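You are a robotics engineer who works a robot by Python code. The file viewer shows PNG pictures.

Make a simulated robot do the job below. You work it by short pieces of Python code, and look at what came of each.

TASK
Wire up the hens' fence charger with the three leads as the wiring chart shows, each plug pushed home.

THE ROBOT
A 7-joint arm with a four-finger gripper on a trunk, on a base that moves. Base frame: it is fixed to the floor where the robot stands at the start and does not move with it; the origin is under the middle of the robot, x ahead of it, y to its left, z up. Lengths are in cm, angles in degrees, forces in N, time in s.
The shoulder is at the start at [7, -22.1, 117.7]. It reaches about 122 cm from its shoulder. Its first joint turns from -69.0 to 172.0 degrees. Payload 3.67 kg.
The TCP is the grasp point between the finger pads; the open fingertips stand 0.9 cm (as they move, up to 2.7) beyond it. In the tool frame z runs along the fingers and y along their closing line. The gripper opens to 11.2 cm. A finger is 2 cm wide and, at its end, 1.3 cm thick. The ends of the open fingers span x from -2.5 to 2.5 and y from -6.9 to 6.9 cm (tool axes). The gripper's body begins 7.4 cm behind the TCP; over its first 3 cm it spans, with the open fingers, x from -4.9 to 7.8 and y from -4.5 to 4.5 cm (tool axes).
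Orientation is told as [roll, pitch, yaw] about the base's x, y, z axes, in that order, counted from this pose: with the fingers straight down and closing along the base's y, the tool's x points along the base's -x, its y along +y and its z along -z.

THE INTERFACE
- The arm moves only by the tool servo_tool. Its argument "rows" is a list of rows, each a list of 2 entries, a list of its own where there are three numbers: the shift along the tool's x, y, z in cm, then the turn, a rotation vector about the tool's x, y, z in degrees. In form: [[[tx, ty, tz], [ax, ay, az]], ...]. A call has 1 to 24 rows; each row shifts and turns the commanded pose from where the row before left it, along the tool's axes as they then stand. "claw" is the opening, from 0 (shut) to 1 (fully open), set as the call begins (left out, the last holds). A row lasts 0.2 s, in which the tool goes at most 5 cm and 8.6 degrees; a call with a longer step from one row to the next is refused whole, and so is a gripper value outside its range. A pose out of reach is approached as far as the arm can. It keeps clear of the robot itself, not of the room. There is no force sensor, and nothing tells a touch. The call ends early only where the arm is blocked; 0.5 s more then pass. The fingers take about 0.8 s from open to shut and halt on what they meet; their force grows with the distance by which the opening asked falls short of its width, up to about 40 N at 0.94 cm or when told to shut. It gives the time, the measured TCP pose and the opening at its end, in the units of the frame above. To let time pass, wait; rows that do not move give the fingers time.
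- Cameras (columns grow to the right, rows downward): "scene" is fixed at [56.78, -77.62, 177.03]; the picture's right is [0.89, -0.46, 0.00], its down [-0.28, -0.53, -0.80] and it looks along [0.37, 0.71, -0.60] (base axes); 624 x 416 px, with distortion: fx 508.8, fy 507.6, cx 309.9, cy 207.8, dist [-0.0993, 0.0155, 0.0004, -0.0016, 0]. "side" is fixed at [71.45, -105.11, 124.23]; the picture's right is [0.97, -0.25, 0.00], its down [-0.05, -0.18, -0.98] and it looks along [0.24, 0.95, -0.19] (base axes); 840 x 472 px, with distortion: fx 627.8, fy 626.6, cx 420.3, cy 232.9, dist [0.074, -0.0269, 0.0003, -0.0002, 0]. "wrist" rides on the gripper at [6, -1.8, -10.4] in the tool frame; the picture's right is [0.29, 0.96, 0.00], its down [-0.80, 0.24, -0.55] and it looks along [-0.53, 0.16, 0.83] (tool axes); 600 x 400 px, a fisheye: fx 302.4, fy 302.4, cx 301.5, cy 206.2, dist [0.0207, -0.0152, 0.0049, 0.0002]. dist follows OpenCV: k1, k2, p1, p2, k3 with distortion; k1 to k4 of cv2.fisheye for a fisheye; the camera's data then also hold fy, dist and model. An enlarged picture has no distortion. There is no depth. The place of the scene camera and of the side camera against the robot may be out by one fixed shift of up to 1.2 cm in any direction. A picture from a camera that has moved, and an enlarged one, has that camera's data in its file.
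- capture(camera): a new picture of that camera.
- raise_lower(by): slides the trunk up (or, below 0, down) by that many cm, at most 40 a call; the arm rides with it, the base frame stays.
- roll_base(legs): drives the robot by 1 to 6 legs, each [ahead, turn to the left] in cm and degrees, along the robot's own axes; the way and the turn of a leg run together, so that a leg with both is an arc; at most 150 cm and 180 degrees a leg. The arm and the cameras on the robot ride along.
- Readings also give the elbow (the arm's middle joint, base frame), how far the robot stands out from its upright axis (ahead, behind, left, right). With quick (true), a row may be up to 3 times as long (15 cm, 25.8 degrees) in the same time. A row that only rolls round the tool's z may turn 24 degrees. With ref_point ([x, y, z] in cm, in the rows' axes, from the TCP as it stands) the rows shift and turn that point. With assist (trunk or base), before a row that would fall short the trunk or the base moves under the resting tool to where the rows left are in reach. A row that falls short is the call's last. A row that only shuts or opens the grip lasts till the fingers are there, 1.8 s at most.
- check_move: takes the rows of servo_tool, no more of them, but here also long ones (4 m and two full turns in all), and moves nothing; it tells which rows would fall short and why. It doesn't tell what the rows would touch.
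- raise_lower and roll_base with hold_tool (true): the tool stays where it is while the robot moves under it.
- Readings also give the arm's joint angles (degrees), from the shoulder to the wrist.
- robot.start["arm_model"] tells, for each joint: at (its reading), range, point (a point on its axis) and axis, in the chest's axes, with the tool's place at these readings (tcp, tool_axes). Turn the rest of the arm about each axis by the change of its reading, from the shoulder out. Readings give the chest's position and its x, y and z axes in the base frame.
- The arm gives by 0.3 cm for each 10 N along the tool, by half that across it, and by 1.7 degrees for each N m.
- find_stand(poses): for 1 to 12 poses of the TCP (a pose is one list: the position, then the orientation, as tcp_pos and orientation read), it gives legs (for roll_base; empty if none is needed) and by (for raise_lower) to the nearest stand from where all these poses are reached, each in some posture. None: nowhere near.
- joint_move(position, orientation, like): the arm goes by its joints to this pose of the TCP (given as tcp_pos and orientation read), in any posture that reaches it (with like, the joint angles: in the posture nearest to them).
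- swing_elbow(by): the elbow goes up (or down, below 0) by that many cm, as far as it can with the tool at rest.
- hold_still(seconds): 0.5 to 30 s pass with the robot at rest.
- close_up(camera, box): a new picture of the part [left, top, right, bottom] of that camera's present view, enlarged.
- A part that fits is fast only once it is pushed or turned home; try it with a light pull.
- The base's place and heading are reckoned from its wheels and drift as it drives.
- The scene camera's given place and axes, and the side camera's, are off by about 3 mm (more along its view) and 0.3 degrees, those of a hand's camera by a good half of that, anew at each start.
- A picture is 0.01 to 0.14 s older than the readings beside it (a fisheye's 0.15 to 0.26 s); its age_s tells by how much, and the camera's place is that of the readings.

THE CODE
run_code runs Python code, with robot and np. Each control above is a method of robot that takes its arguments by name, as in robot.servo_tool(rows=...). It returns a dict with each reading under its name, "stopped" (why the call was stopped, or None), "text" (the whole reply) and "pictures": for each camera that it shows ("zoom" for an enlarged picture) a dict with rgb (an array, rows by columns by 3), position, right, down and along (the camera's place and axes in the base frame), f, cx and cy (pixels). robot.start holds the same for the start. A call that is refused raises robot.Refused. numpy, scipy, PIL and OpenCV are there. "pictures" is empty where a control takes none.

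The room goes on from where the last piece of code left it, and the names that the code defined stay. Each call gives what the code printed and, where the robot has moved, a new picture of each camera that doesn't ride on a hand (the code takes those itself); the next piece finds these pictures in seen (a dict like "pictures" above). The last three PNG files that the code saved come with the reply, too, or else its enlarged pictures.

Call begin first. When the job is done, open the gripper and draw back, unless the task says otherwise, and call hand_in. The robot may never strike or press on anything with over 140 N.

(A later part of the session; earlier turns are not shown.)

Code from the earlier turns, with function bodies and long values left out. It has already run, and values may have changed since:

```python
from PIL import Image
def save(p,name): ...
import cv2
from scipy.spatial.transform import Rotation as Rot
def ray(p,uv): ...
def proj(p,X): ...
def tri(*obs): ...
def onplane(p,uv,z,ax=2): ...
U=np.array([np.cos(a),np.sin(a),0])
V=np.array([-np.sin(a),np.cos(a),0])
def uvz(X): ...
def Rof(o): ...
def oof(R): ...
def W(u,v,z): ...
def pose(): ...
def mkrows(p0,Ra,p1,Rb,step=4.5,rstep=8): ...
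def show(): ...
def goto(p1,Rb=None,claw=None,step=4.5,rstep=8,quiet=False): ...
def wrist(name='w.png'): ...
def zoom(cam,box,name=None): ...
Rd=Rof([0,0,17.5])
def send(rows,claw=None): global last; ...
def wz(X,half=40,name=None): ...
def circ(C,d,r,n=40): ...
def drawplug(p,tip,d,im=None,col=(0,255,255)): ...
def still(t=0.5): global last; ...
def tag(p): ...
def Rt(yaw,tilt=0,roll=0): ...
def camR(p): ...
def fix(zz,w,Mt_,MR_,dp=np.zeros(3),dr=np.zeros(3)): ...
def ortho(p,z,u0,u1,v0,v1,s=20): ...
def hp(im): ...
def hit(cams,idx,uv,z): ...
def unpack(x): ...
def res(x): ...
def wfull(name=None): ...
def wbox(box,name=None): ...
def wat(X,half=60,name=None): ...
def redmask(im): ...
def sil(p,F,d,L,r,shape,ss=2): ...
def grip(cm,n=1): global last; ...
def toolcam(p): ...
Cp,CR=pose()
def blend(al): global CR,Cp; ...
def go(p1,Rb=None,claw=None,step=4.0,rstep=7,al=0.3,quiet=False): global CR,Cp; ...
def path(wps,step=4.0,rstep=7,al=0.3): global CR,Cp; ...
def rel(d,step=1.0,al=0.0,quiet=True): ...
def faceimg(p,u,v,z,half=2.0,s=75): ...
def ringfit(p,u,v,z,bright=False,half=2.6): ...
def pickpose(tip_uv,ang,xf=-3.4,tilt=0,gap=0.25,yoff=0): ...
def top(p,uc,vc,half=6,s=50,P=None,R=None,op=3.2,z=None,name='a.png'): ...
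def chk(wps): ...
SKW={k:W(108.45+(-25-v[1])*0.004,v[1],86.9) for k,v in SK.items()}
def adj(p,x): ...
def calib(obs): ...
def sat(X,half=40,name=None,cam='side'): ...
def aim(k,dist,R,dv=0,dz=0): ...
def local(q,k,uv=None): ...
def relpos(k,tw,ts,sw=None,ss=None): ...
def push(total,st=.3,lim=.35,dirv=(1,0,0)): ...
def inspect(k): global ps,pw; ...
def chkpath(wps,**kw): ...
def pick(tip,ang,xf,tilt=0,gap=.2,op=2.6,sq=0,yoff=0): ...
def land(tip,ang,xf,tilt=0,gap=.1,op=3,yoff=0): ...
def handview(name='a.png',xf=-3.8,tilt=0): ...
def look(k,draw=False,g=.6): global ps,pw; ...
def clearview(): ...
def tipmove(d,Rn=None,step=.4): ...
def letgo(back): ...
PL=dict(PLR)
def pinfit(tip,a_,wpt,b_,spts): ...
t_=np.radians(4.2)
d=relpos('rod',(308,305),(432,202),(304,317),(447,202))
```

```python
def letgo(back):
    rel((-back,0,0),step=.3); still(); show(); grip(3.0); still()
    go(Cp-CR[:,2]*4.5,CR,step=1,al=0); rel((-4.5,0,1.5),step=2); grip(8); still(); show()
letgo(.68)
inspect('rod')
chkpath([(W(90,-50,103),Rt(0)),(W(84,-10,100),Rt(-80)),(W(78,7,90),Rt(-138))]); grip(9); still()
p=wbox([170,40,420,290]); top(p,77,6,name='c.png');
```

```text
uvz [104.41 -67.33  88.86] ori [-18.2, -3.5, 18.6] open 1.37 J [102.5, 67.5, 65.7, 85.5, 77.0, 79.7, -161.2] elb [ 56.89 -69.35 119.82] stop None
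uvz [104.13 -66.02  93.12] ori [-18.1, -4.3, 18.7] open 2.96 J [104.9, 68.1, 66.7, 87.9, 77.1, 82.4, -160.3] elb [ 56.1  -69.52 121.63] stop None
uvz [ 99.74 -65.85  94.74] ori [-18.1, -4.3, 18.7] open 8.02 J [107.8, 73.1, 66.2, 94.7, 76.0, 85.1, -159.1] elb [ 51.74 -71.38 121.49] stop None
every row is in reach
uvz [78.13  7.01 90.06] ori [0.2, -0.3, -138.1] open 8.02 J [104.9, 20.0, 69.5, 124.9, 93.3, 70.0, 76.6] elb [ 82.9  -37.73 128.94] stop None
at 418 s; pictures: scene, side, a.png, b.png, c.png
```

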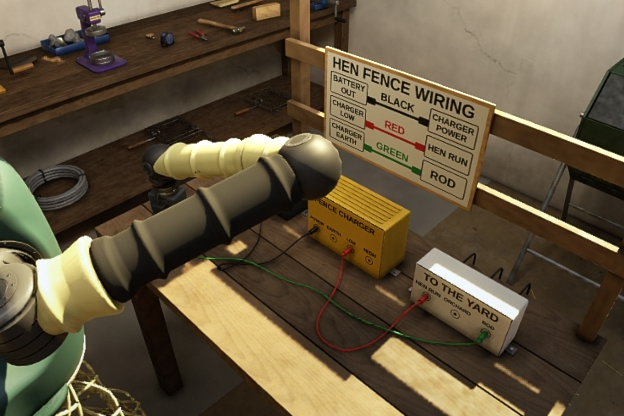

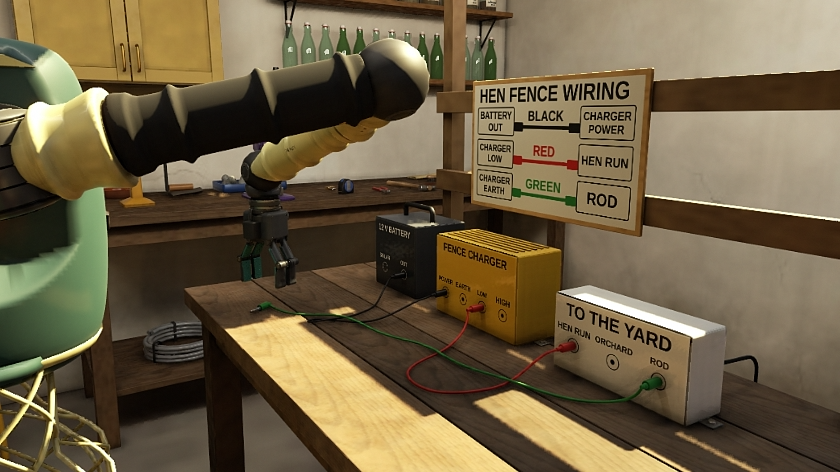

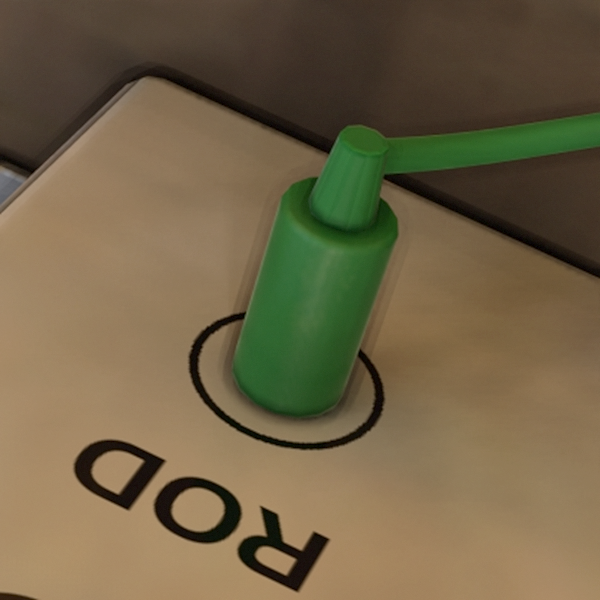

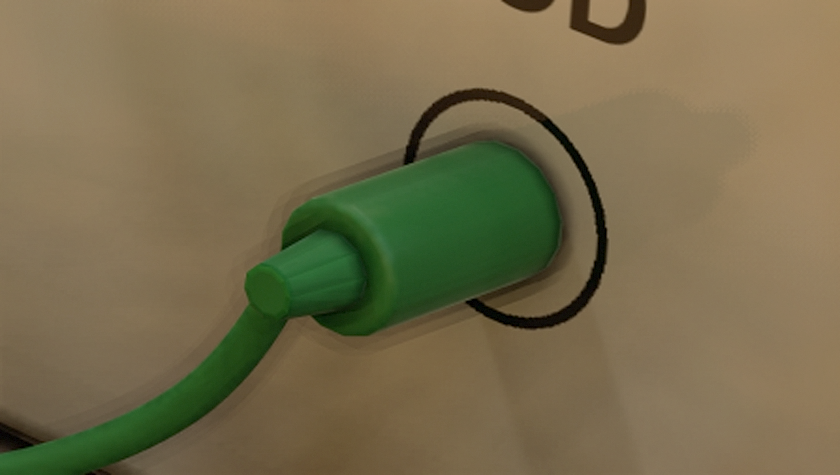

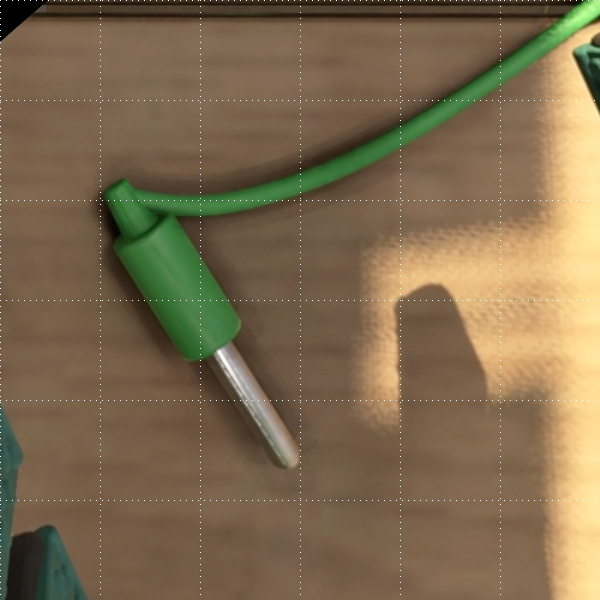

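```python
def revpose(tip,ang,xf=-1.3,gap=.25):
    d=np.array([np.cos(np.radians(ang)),np.sin(np.radians(ang))]); F=np.array(tip)-PL['Lp']*d
    return pickpose(F-PL['Lp']*d,ang+180,xf=xf,gap=gap)
P,R=revpose((73.68,6.2),-148.1)
chkpath([(W(77,7,94),Rt(-50)),(P+[0,0,4],R)],rstep=8); grip(6); still()
p=wbox([190,50,400,260],'b.png'); top(p,77,7,P=P,R=R,op=2.6);
```

```text
every row is in reach
uvz [75.11  7.19 88.8 ] ori [0.2, 0.1, 49.2] open 9.04 J [100.2, 20.7, 72.6, 128.0, 89.3, 73.3, -106.7] elb [ 83.68 -38.2  124.49] stop None
at 426 s; pictures: scene, side, b.png, a.png
```

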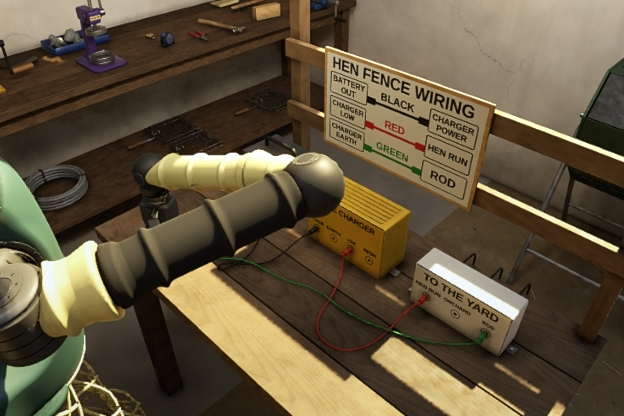

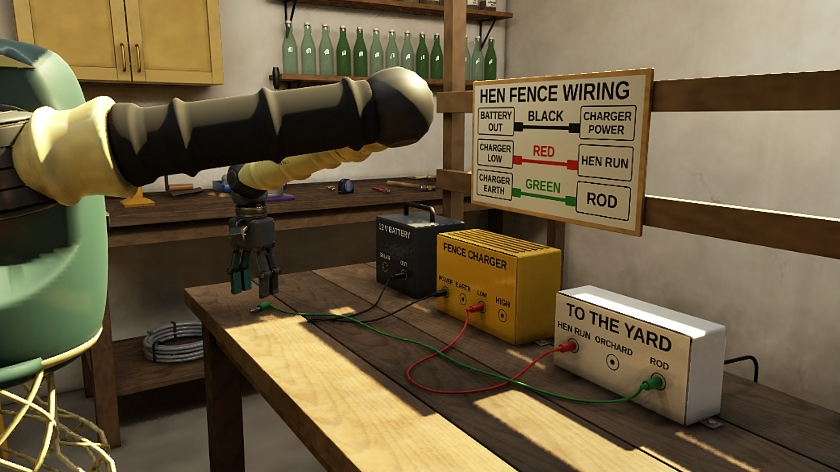

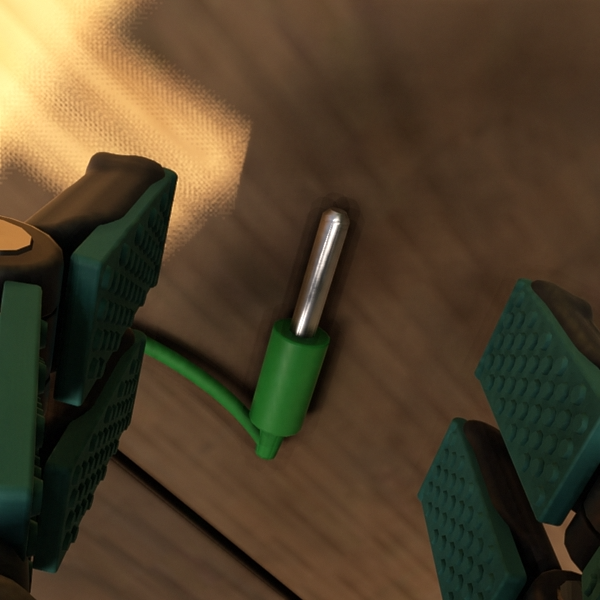

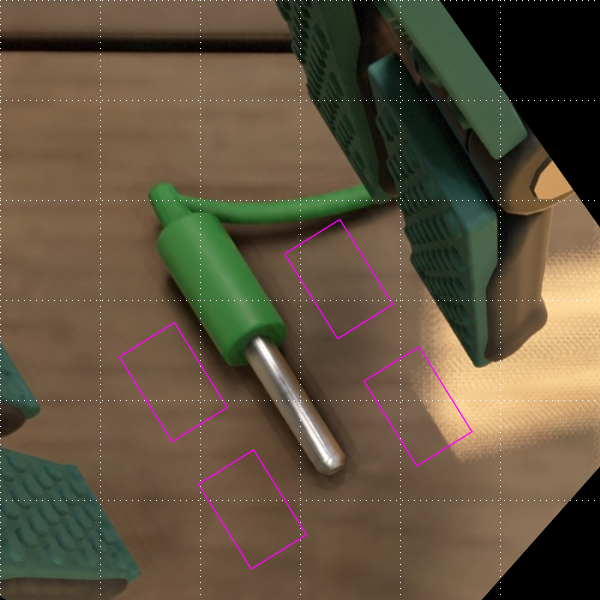

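```python
P,R=revpose((73.62,6.3),-148.1)
go(P+[0,0,2],R,claw=2.4,step=1); go(P,R,step=.6,al=0); grip(.7,2); still(); show()
rel((0,0,2.5))
wps=[]
for a_,e in ((185,(80,8.5)),(150,(82,7.5)),(115,(85,6.5)),(85,(89,6.5)),(60,(93,7.5)),(52,(95.5,9.5))):
    tp=np.array(e)+6.55*np.array([np.cos(np.radians(a_)),np.sin(np.radians(a_))])
    P,R=revpose(tp,a_); wps.append((P+[0,0,2.5 if a_>55 else 1],R))
chkpath(wps,step=1.5,rstep=7); still(); wrist('w.png'); zoom('side',[270,260,450,370],'b.png');
```

```text
uvz [75.25  7.06 86.9 ] ori [0.2, 0.1, 49.2] open 2.46 J [99.0, 20.2, 71.2, 127.6, 87.4, 72.4, -106.2] elb [ 84.07 -38.01 123.5 ] stop None
uvz [75.09  7.24 84.98] ori [0.2, 0.1, 49.2] open 2.46 J [97.9, 19.7, 69.7, 127.2, 85.4, 71.5, -105.7] elb [ 84.2  -37.47 122.42] stop None
uvz [75.16  7.3  84.96] ori [-0.4, 0.0, 49.3] open 1.4 J [98.0, 19.4, 69.6, 127.2, 85.1, 71.7, -105.4] elb [ 84.21 -37.11 122.86] stop None
every row is in reach
uvz [98.4  13.48 85.87] ori [0.1, -0.1, -110.1] open 1.4 J [97.0, 12.4, 71.8, 93.9, 95.8, 73.2, 26.5] elb [ 85.67 -30.93 121.73] stop None
at 437 s; pictures: scene, side, w.png, b.png
```

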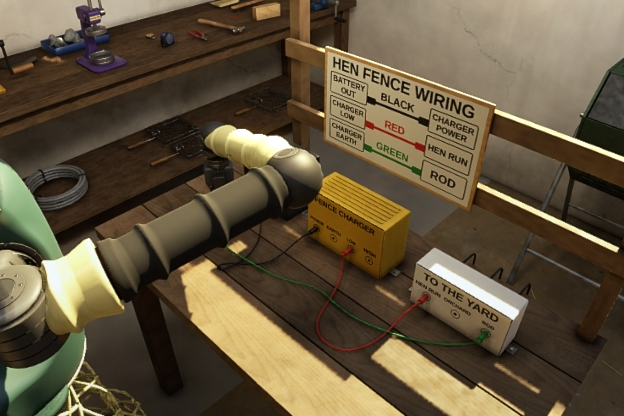

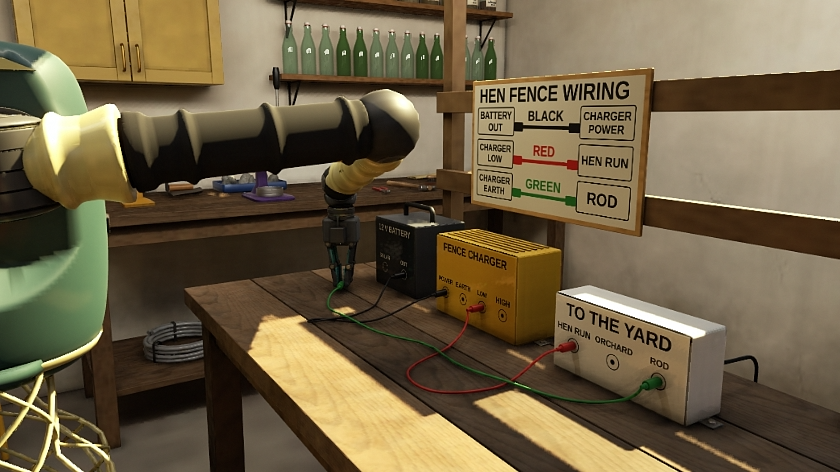

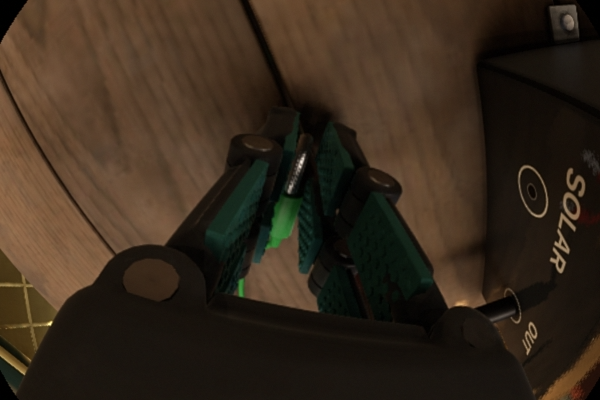

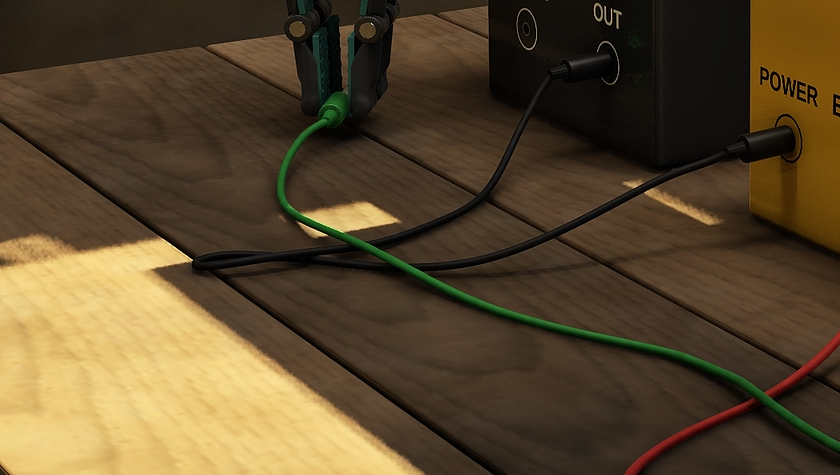

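```python
go(P,R,step=.5,al=0); grip(2.6); still(); rel((0,0,4),step=1)
P,R=pickpose(tp,52,xf=-3.9,tilt=5)
chkpath([(W(92,9,95),CR),(W(92,9,95),Rt(-20)),(W(93,8,93),Rt(69.5,5)),(P+[0,0,4],R)],rstep=8); grip(6); still(); print(tp)
p=wbox([190,70,400,280],'b.png'); top(p,96,11,P=P,R=R,op=2.6);
```

```text
uvz [98.5  13.52 84.93] ori [0.1, -0.2, -110.1] open 1.4 J [96.4, 12.2, 71.3, 93.6, 95.3, 72.7, 26.4] elb [ 86.05 -30.73 121.21] stop None
every row is in reach
uvz [95.18  9.02 89.08] ori [0.1, -5.1, 69.5] open 2.56 J [94.0, 21.3, 77.7, 105.0, 88.2, 74.2, -148.9] elb [ 83.95 -38.75 120.71] stop None
[99.53 14.66]
at 449 s; pictures: scene, side, b.png, a.png
```

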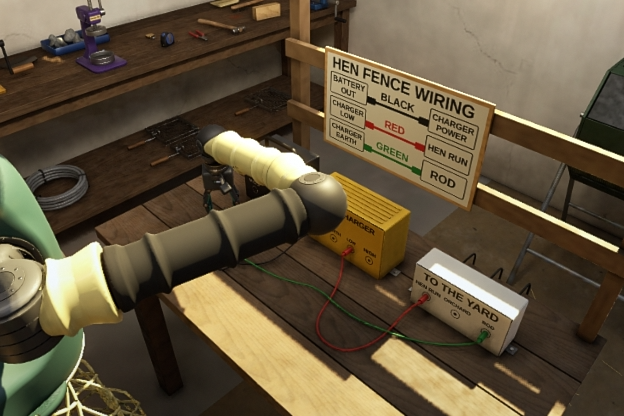

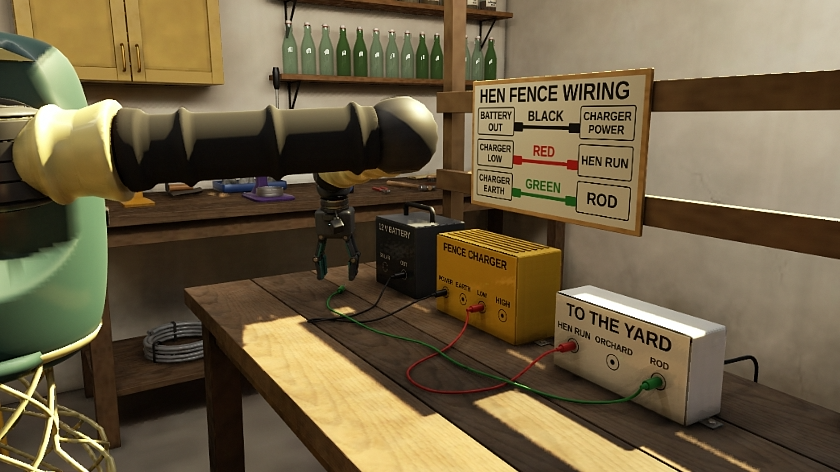

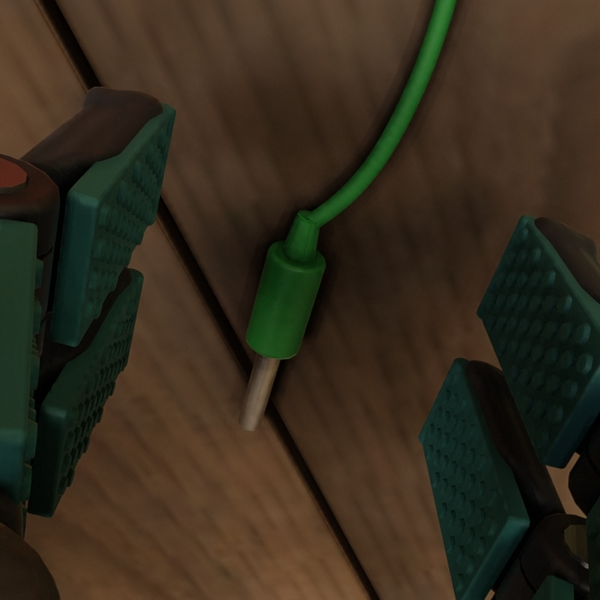

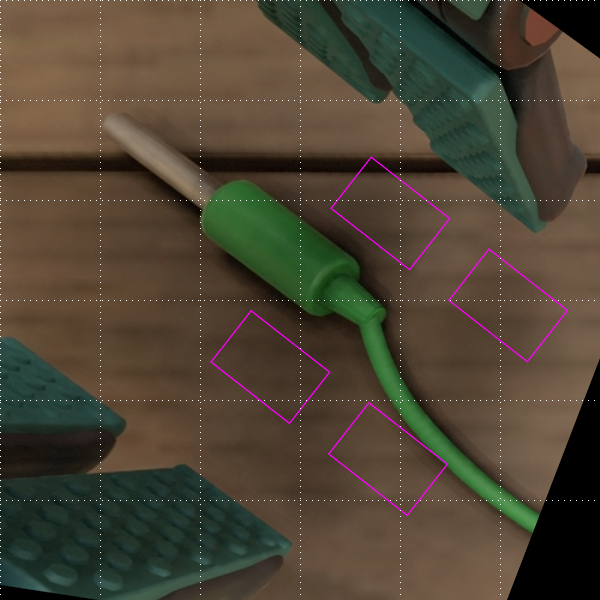

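```python
still(); show(); print(uvz(Cp),oof(CR),PL)
P,R=pickpose((99.6,14.84),54.1,xf=-3.85,tilt=5,gap=.05,yoff=.4)
p=wbox([190,70,400,280]); top(p,96,11,P=P,R=R,op=3.8);
chk([(P+[0,0,2],R),(P,R)])
```

```text
uvz [95.18  9.05 89.12] ori [0.1, -5.1, 69.5] open 5.96 J [94.0, 21.3, 77.7, 105.0, 88.2, 74.2, -148.9] elb [ 83.95 -38.75 120.71] stop None
[95.15  9.03 89.12] [ 0.02 -5.02 69.5 ] {'Lp': 3.0, 'Lb': 2.55, 'Lr': 1.0, 'rb': 0.7, 'rp': 0.3}
every row is in reach
at 449 s; pictures: scene, side, a.png
```

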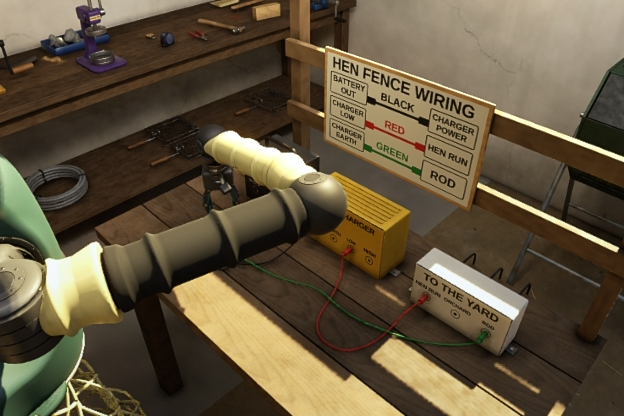

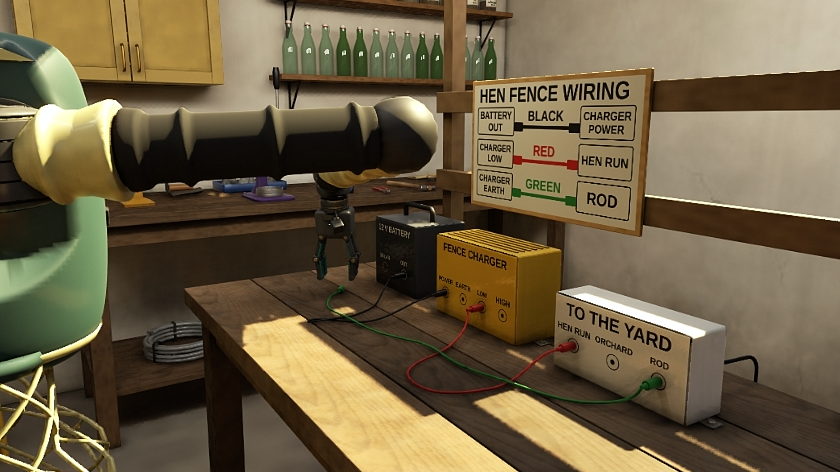

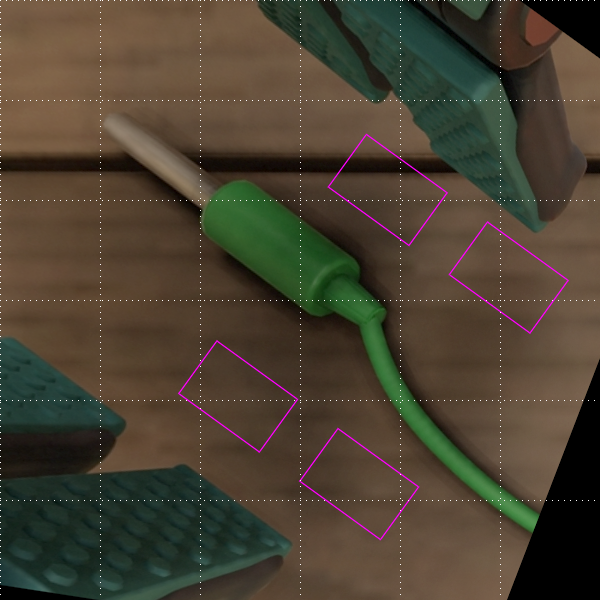

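```python
land((99.6,14.84),54.1,-3.85,tilt=5,gap=.05,op=3.8,yoff=.4)
grip(1.8); still()
p=handview('b.png'); Pq,Rq=pose(); top(p,96.5,11,half=4,s=75,P=Pq,R=Rq,op=1.8);
```

```text
uvz [95.22  9.22 86.93] ori [-0.2, -4.8, 71.8] open 3.77 J [93.0, 20.6, 76.4, 104.4, 86.8, 73.0, -150.7] elb [ 84.25 -38.23 119.33] stop None
uvz [95.23  9.33 84.85] ori [-0.1, -4.9, 71.5] open 3.77 J [91.9, 20.2, 75.4, 103.9, 85.7, 71.9, -150.6] elb [ 84.39 -37.71 119.09] stop None
uvz [95.31  9.09 84.88] ori [-0.1, -4.9, 71.5] open 3.77 J [91.9, 20.4, 75.4, 103.6, 85.8, 71.8, -151.0] elb [ 84.1  -37.82 118.88] stop None
at 454 s; pictures: scene, side, b.png, a.png
```

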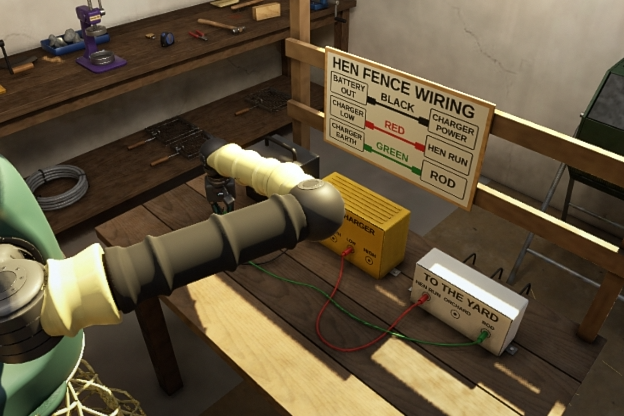

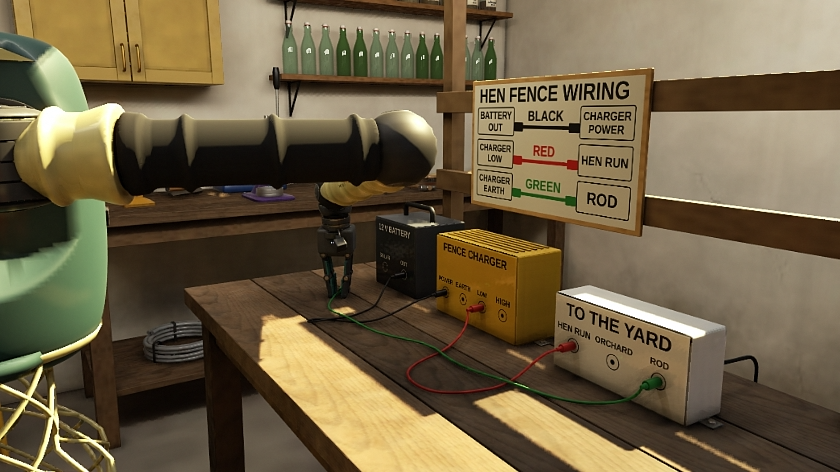

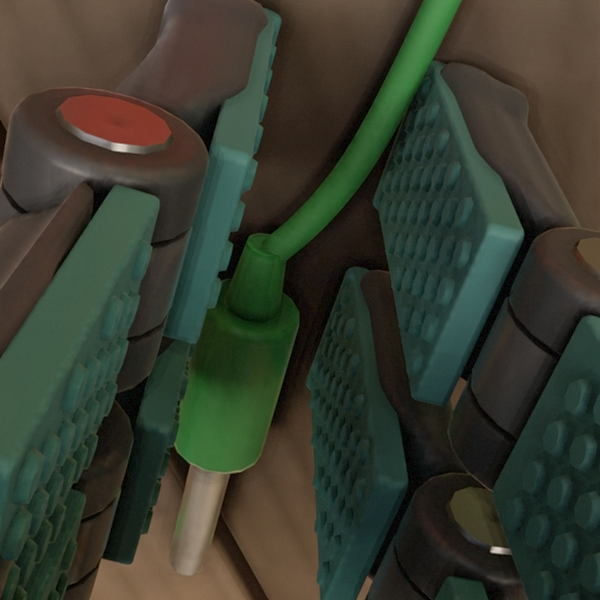

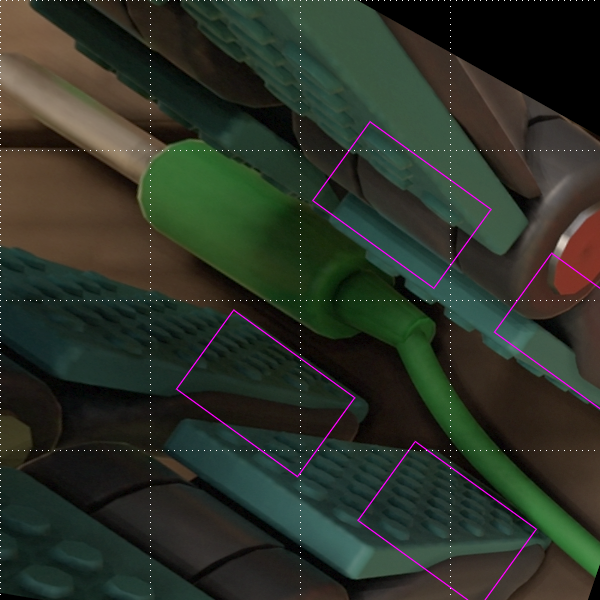

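```python
grip(0,2); still(); show()
rel((0,0,5),step=1)
t_=np.radians(5); dT=np.array([-np.cos(t_),0,np.sin(t_)]); tipT=np.array([-7.0,0,3.0])
R6=Rt(17.5,6)
chkpath([(W(88,5,103),Rt(60,5)),(W(79,-7,113),Rt(40,6)),(W(78,-21,110),Rt(22,6)),(W(84,-22,99),R6),(W(92,-22,92),R6),(aim('earth',4,R6),R6)],step=2.0)
still(); zoom('side',[280,250,680,450],'c.png')
go(aim('earth',1.4,R6),R6,step=.7); still()
p,R=pose(); pw=wat(p+R@(tipT-dT*2.5),65); ps=sat(p+R@(tipT-dT*2),32)
for q,n in ((pw,'a.png'),(ps,'b.png')): Image.fromarray((255*(q['rgb']/255.)**.65).astype(np.uint8)).save(n)
```

```text
uvz [95.52  9.14 84.9 ] ori [0.0, -4.9, 71.5] open 1.4 J [91.9, 20.5, 75.4, 103.5, 86.0, 71.8, -151.2] elb [ 84.11 -38.14 118.76] stop None
every row is in reach
uvz [ 97.17 -21.83  89.06] ori [-0.1, -5.8, 17.3] open 1.4 J [99.1, 51.0, 71.6, 114.1, 85.2, 74.7, -117.3] elb [ 69.2  -61.11 121.67] stop None
uvz [ 99.83 -21.96  89.16] ori [-0.1, -5.8, 17.5] open 1.4 J [99.0, 49.5, 71.5, 110.4, 86.2, 74.3, -119.6] elb [ 70.49 -60.2  122.12] stop None
at 469 s; pictures: scene, side, c.png, a.png, b.png
```

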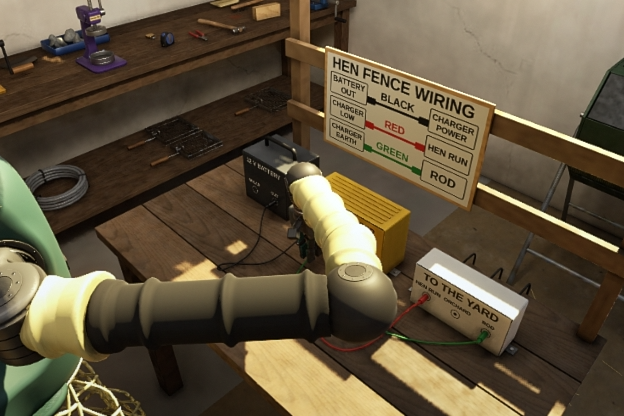

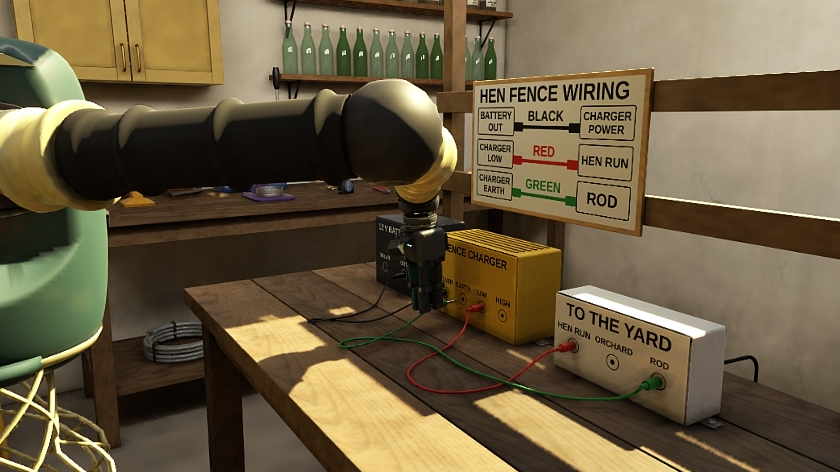

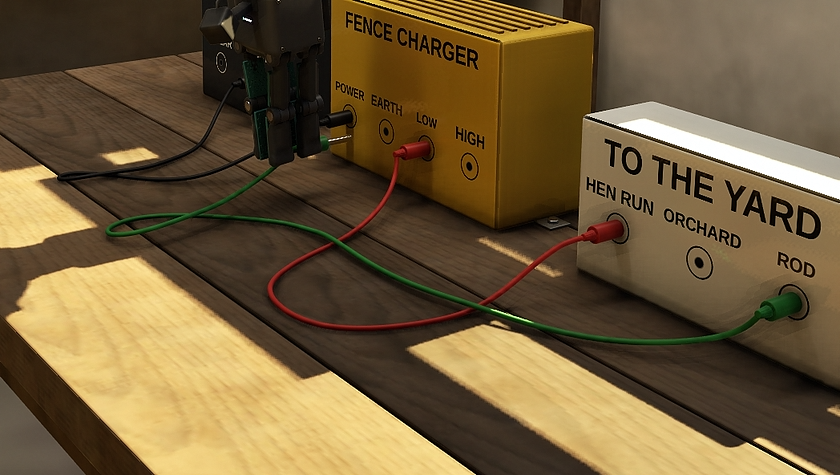

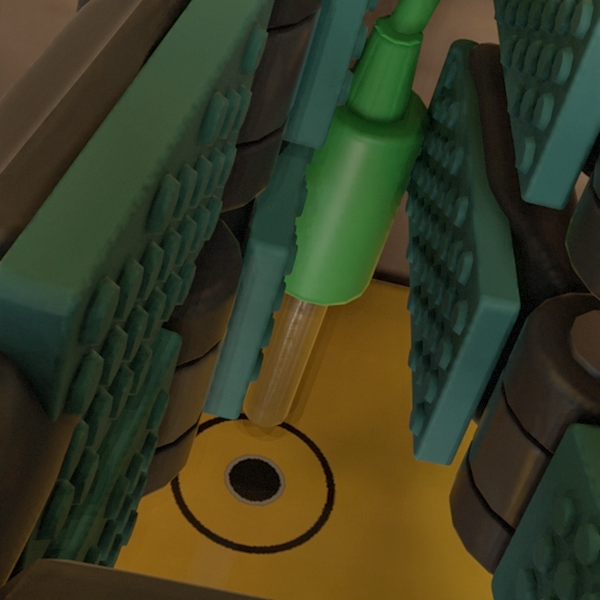

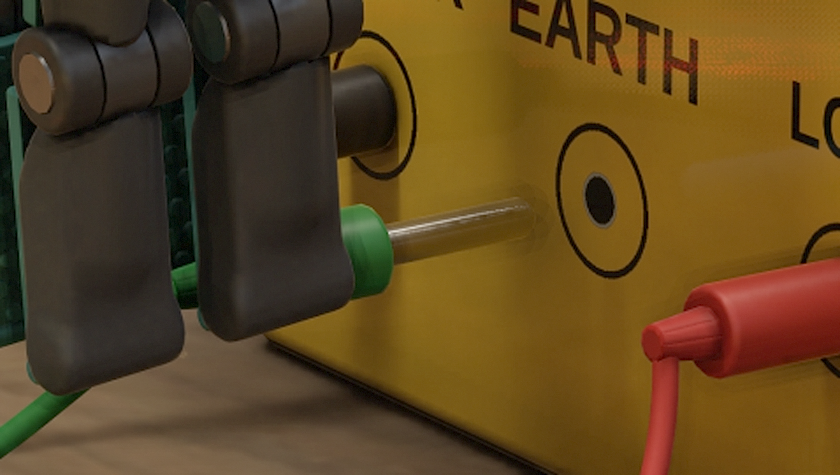

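```python
d=relpos('earth',(265,416),(532,215),(255,479),(599,201))
p,R=pose(); a_=local(pw,'earth',(255,479)); b_=local(ps,'earth',(599,201)); X=SKW['earth']+W(*d)
tT=R.T@(X-(a_['position']-pw['position'])-p); print('tipT',tT)
print('yaw,pitch',pinfit(X,a_,(399,30),b_,[(392,244)]))
```

```text
tip-socket [-1.39 -0.16  0.02] [0.03, 0.03]
tipT [-7.01 -0.01  2.94]
yaw,pitch [-0.32  0.6 ]
at 469 s; pictures: none, as the robot has not moved
```

```python
tipT=np.array([-7.0,0,2.94])
tipmove((-d[0]-.3,-d[1],-d[2]),Rot.from_rotvec(-V*.9,degrees=True).as_matrix()@CR); still(); look('earth')
```

```text
uvz [100.77 -21.85  88.92] ori [0.0, -7.0, 17.5] open 1.4 J [98.8, 48.9, 71.5, 109.5, 85.4, 73.3, -119.7] elb [ 70.64 -60.05 121.75] stop None
at 470 s; pictures: scene, side, a.png, b.png
```

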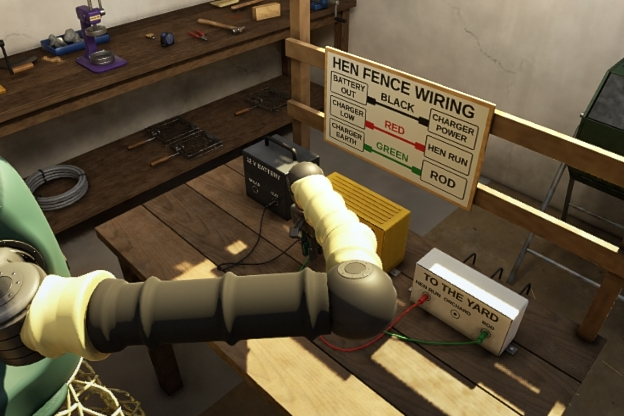

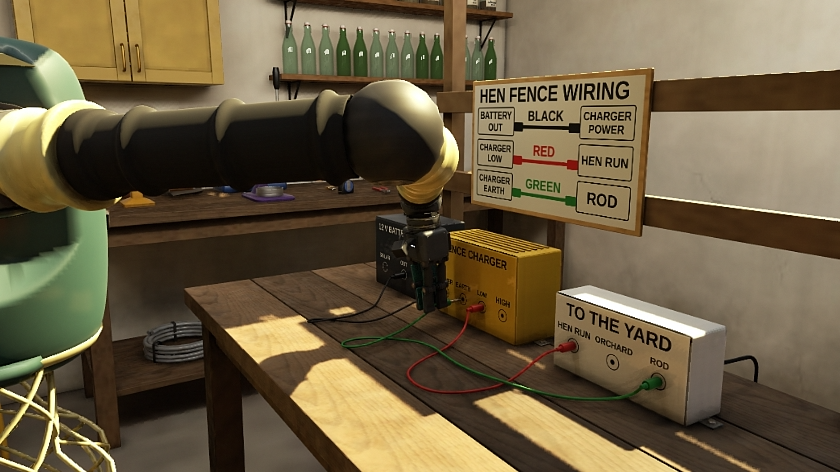

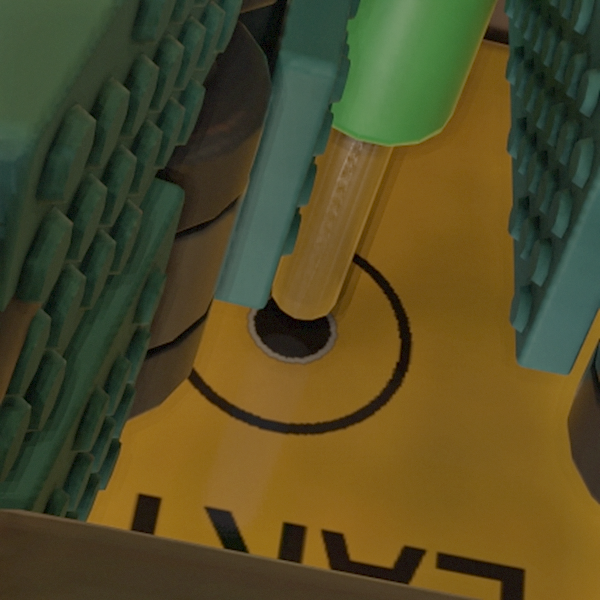

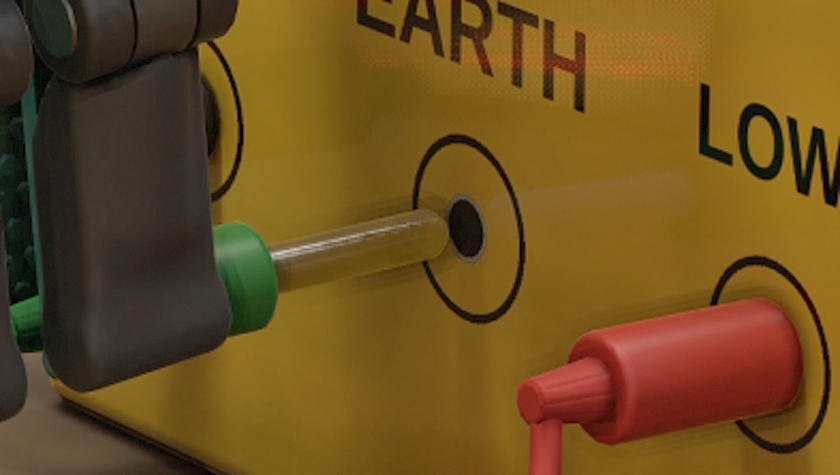

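```python
d=relpos('earth',(302,305),(445,233),(293,328),(467,228))
rel((0,-d[1],-d[2]))
push(3.0,st=.3,lim=.65); push(1.4,st=.2,lim=.42); still(); show(); look('earth'); clearview()
```

```text
tip-socket [-0.34  0.01 -0.02] [0.01, 0.01]
[101.14 -21.77  89.04] lag [-0.16  0.07 -0.14] [0.0, -7.0, 17.5] 1.4
[101.44 -21.77  89.04] lag [-0.09 -0.01 -0.06] [0.0, -7.0, 17.5] 1.4
[101.74 -21.77  89.04] lag [-0.2  -0.07 -0.15] [0.0, -7.0, 17.5] 1.4
[102.04 -21.77  89.04] lag [-0.09 -0.03  0.01] [0.1, -6.8, 17.5] 1.4
[102.34 -21.77  89.04] lag [0.06 0.02 0.02] [0.0, -6.7, 17.4] 1.4
[102.64 -21.77  89.04] lag [ 0.1   0.   -0.04] [-0.1, -6.7, 17.3] 1.4
[102.94 -21.77  89.04] lag [ 0.07  0.04 -0.15] [-0.1, -6.7, 17.3] 1.4
[103.24 -21.77  89.04] lag [ 0.13 -0.1  -0.16] [0.0, -6.4, 17.2] 1.4
[103.54 -21.77  89.04] lag [ 0.34  0.01 -0.14] [0.0, -6.2, 17.3] 1.4
[103.84 -21.77  89.04] lag [ 0.19  0.   -0.05] [0.0, -6.3, 17.3] 1.4
[104.04 -21.77  89.04] lag [ 0.14 -0.02 -0.09] [0.1, -6.3, 17.4] 1.4
[104.24 -21.77  89.04] lag [ 0.11 -0.   -0.02] [0.1, -6.4, 17.5] 1.4
[104.44 -21.77  89.04] lag [ 0.17  0.03 -0.02] [0.0, -6.4, 17.4] 1.4
[104.64 -21.77  89.04] lag [ 0.13  0.01 -0.15] [-0.1, -6.3, 17.4] 1.4
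[104.84 -21.77  89.04] lag [ 0.32  0.01 -0.16] [-0.1, -6.1, 17.4] 1.4
[105.04 -21.77  89.04] lag [ 0.51  0.02 -0.18] [0.0, -5.9, 17.4] 1.4
uvz [104.27 -21.87  89.17] ori [-0.1, -5.8, 17.4] open 1.4 J [98.6, 46.2, 72.0, 103.4, 88.2, 74.1, -123.5] elb [ 72.34 -58.11 121.3 ] stop None
at 480 s; pictures: scene, side, a.png, b.png, c.png
```

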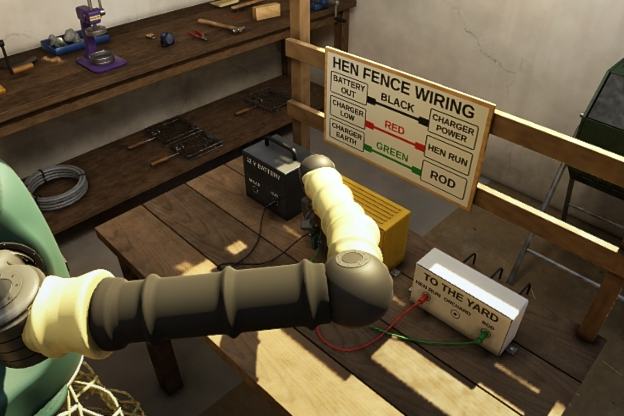

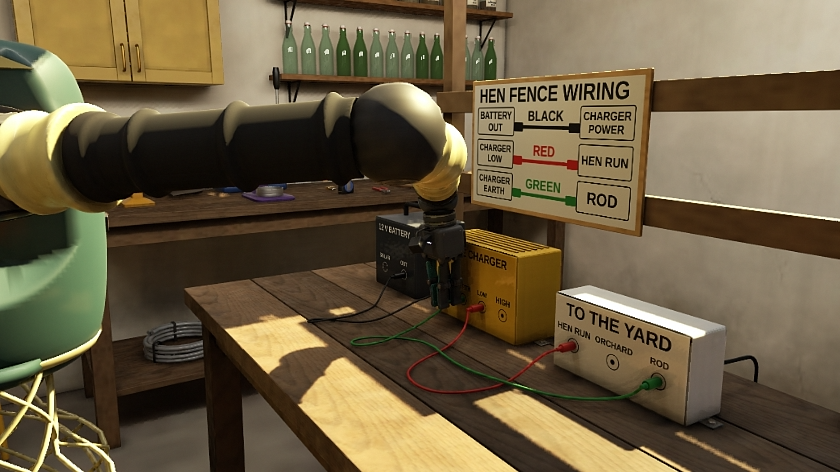

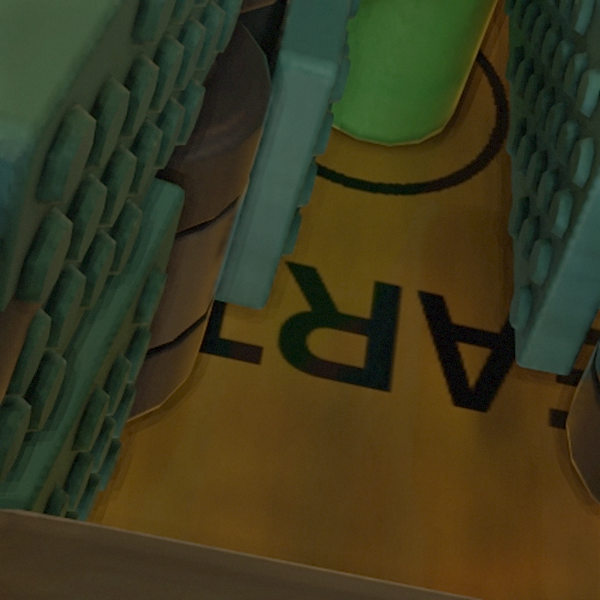

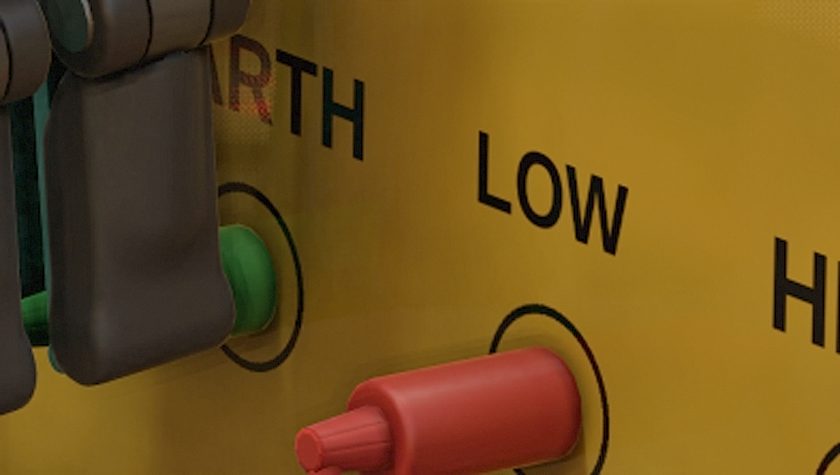

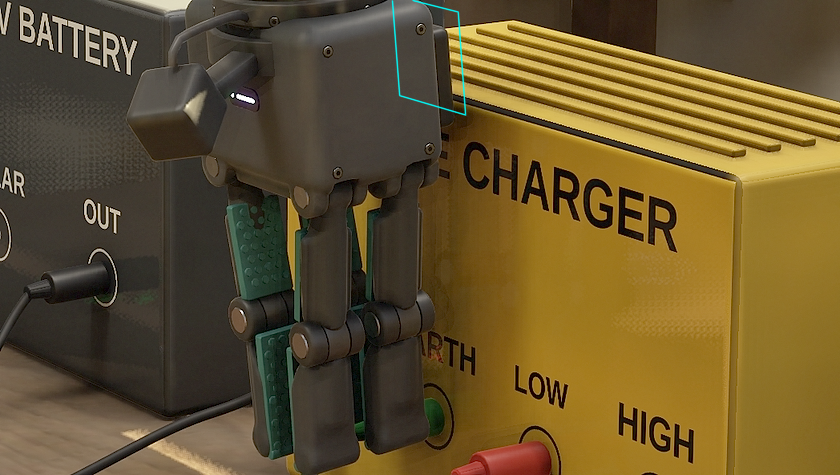

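```python
letgo(.7)
go(W(99,-22,108),Rd,claw=11.2)
ims=[]
for k in ('out','power','earth','low','hen','rod'):
    v=uvz(SKW[k])[1]; Rk=Rt(17.5 if k not in('hen','rod') else 5)
    if not chkpath([(W(110,v+1,107),Rk)],step=3): break
    still(); q=wat(SKW[k]-U*1.0,28)
    im=cv2.resize((255*(q['rgb']/255.)**.6).astype(np.uint8),(420,420),interpolation=cv2.INTER_AREA); cv2.putText(im,k,(8,28),0,.9,(0,255,255),2); ims.append(im)
while len(ims)<6: ims.append(np.zeros((420,420,3),np.uint8))
Image.fromarray(np.vstack([np.hstack(ims[:3]),np.hstack(ims[3:])])).save('a.png')
```

```text
uvz [104.25 -21.87  89.13] ori [0.1, -6.5, 17.3] open 1.4 J [98.8, 46.5, 71.8, 104.1, 87.5, 73.6, -122.9] elb [ 72.02 -58.3  121.69] stop None
uvz [103.92 -21.87  93.55] ori [0.0, -6.9, 17.8] open 2.94 J [101.8, 47.2, 72.2, 105.4, 89.5, 75.3, -123.2] elb [ 71.37 -58.72 124.13] stop None
uvz [ 99.25 -21.69  94.84] ori [0.1, -6.9, 17.8] open 7.95 J [103.2, 50.3, 72.6, 112.2, 89.0, 76.7, -119.6] elb [ 69.52 -60.43 124.69] stop None
uvz [ 98.88 -22.14 108.12] ori [0.1, -0.3, 17.6] open 11.18 J [111.1, 48.9, 77.1, 107.1, 103.8, 88.8, -124.4] elb [ 68.85 -59.77 130.16] stop None
every row is in reach
uvz [109.92   2.59 106.86] ori [0.0, -0.1, 17.6] open 11.18 J [105.7, 19.7, 79.3, 82.4, 105.2, 86.8, -120.0] elb [ 83.04 -37.34 130.69] stop None
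every row is in reach
uvz [110.01 -14.85 106.94] ori [0.2, -0.3, 17.7] open 11.18 J [107.0, 35.2, 77.7, 89.0, 103.7, 87.7, -128.9] elb [ 77.21 -50.2  129.69] stop None
every row is in reach
uvz [110.06 -21.01 107.09] ori [0.1, -0.2, 17.7] open 11.18 J [107.6, 39.9, 76.9, 89.5, 103.4, 88.4, -133.1] elb [ 74.67 -53.37 129.49] stop None
every row is in reach
uvz [110.03 -27.01 106.97] ori [-0.1, 0.0, 17.6] open 11.18 J [108.3, 44.3, 75.9, 89.2, 102.9, 89.1, -137.8] elb [ 72.15 -56.97 128.89] stop None
every row is in reach
uvz [109.93 -51.05 106.98] ori [-0.1, 0.2, 4.9] open 11.18 J [108.5, 57.2, 74.6, 80.1, 99.7, 92.3, -146.5] elb [ 63.74 -64.77 126.89] stop None
every row is in reach
uvz [109.95 -67.17 106.94] ori [0.1, 0.2, 5.0] open 11.18 J [107.6, 60.0, 74.4, 64.9, 98.0, 93.5, -164.3] elb [ 61.94 -66.19 125.85] stop None
at 500 s; pictures: scene, side, a.png
```

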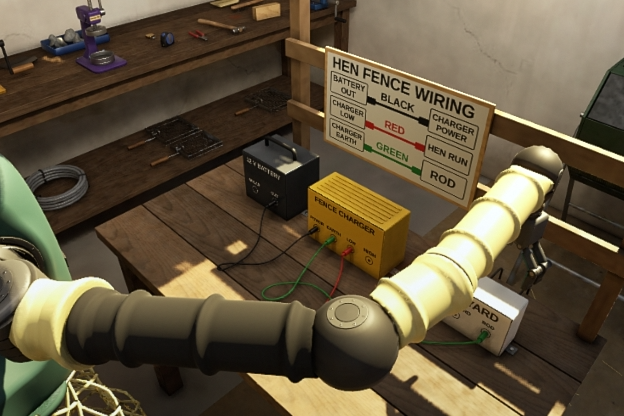

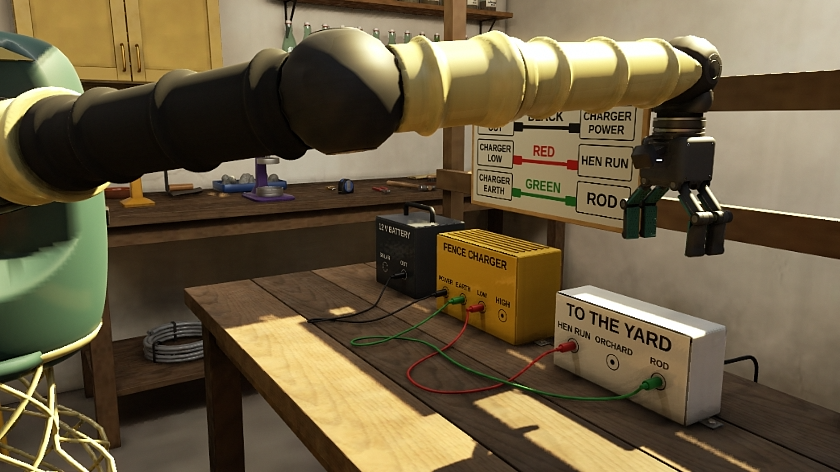

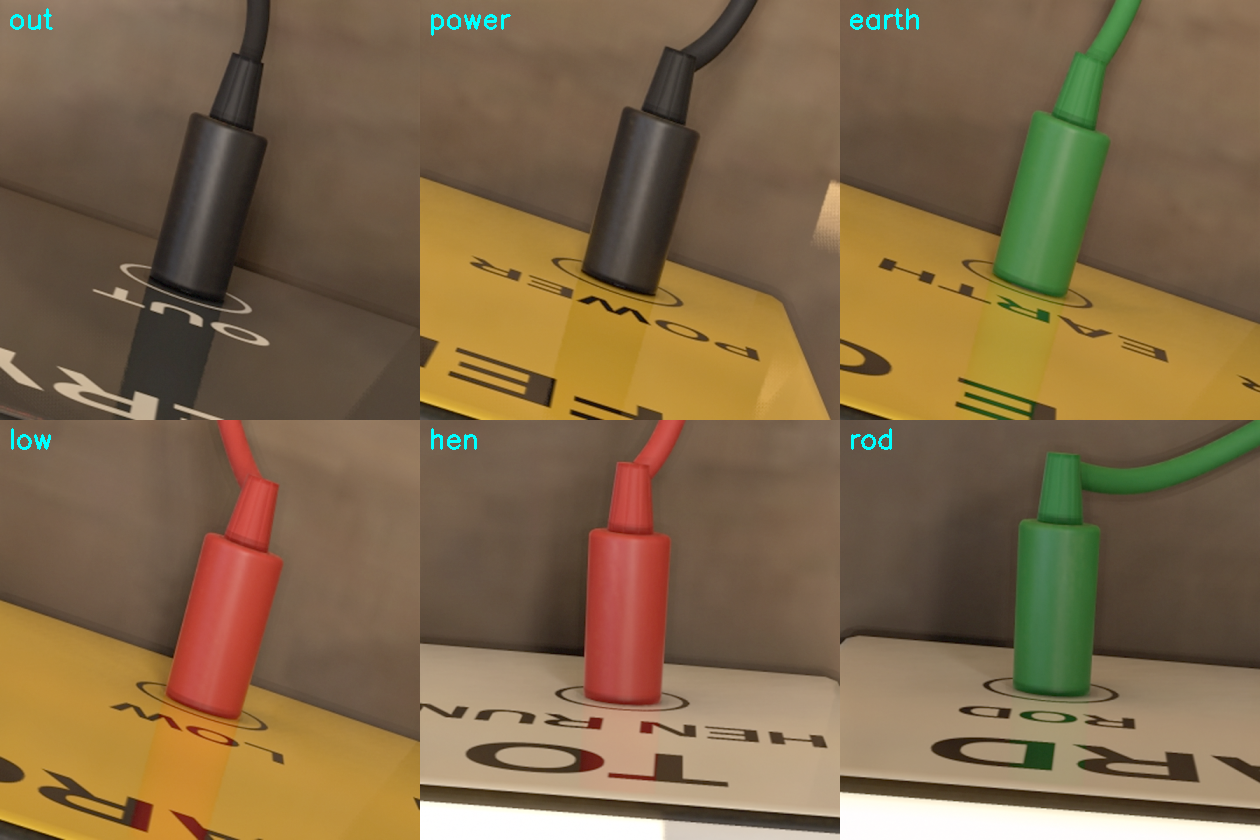

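```python
chkpath([(W(92,-55,110),Rt(5)),(W(84,-15,114),Rd),(W(72,20,118),Rd)],step=3.5)
still(4)
zoom('side',[290,215,740,450],'a.png'); zoom('side',[465,62,665,242],'b.png');
```

```text
every row is in reach
uvz [ 72.05  20.23 117.82] ori [-0.1, 0.1, 17.2] open 11.18 J [122.7, 8.4, 88.7, 113.6, 121.5, 81.0, -78.4] elb [ 78.38 -27.17 145.68] stop None
at 511 s; pictures: scene, side, a.png, b.png
```

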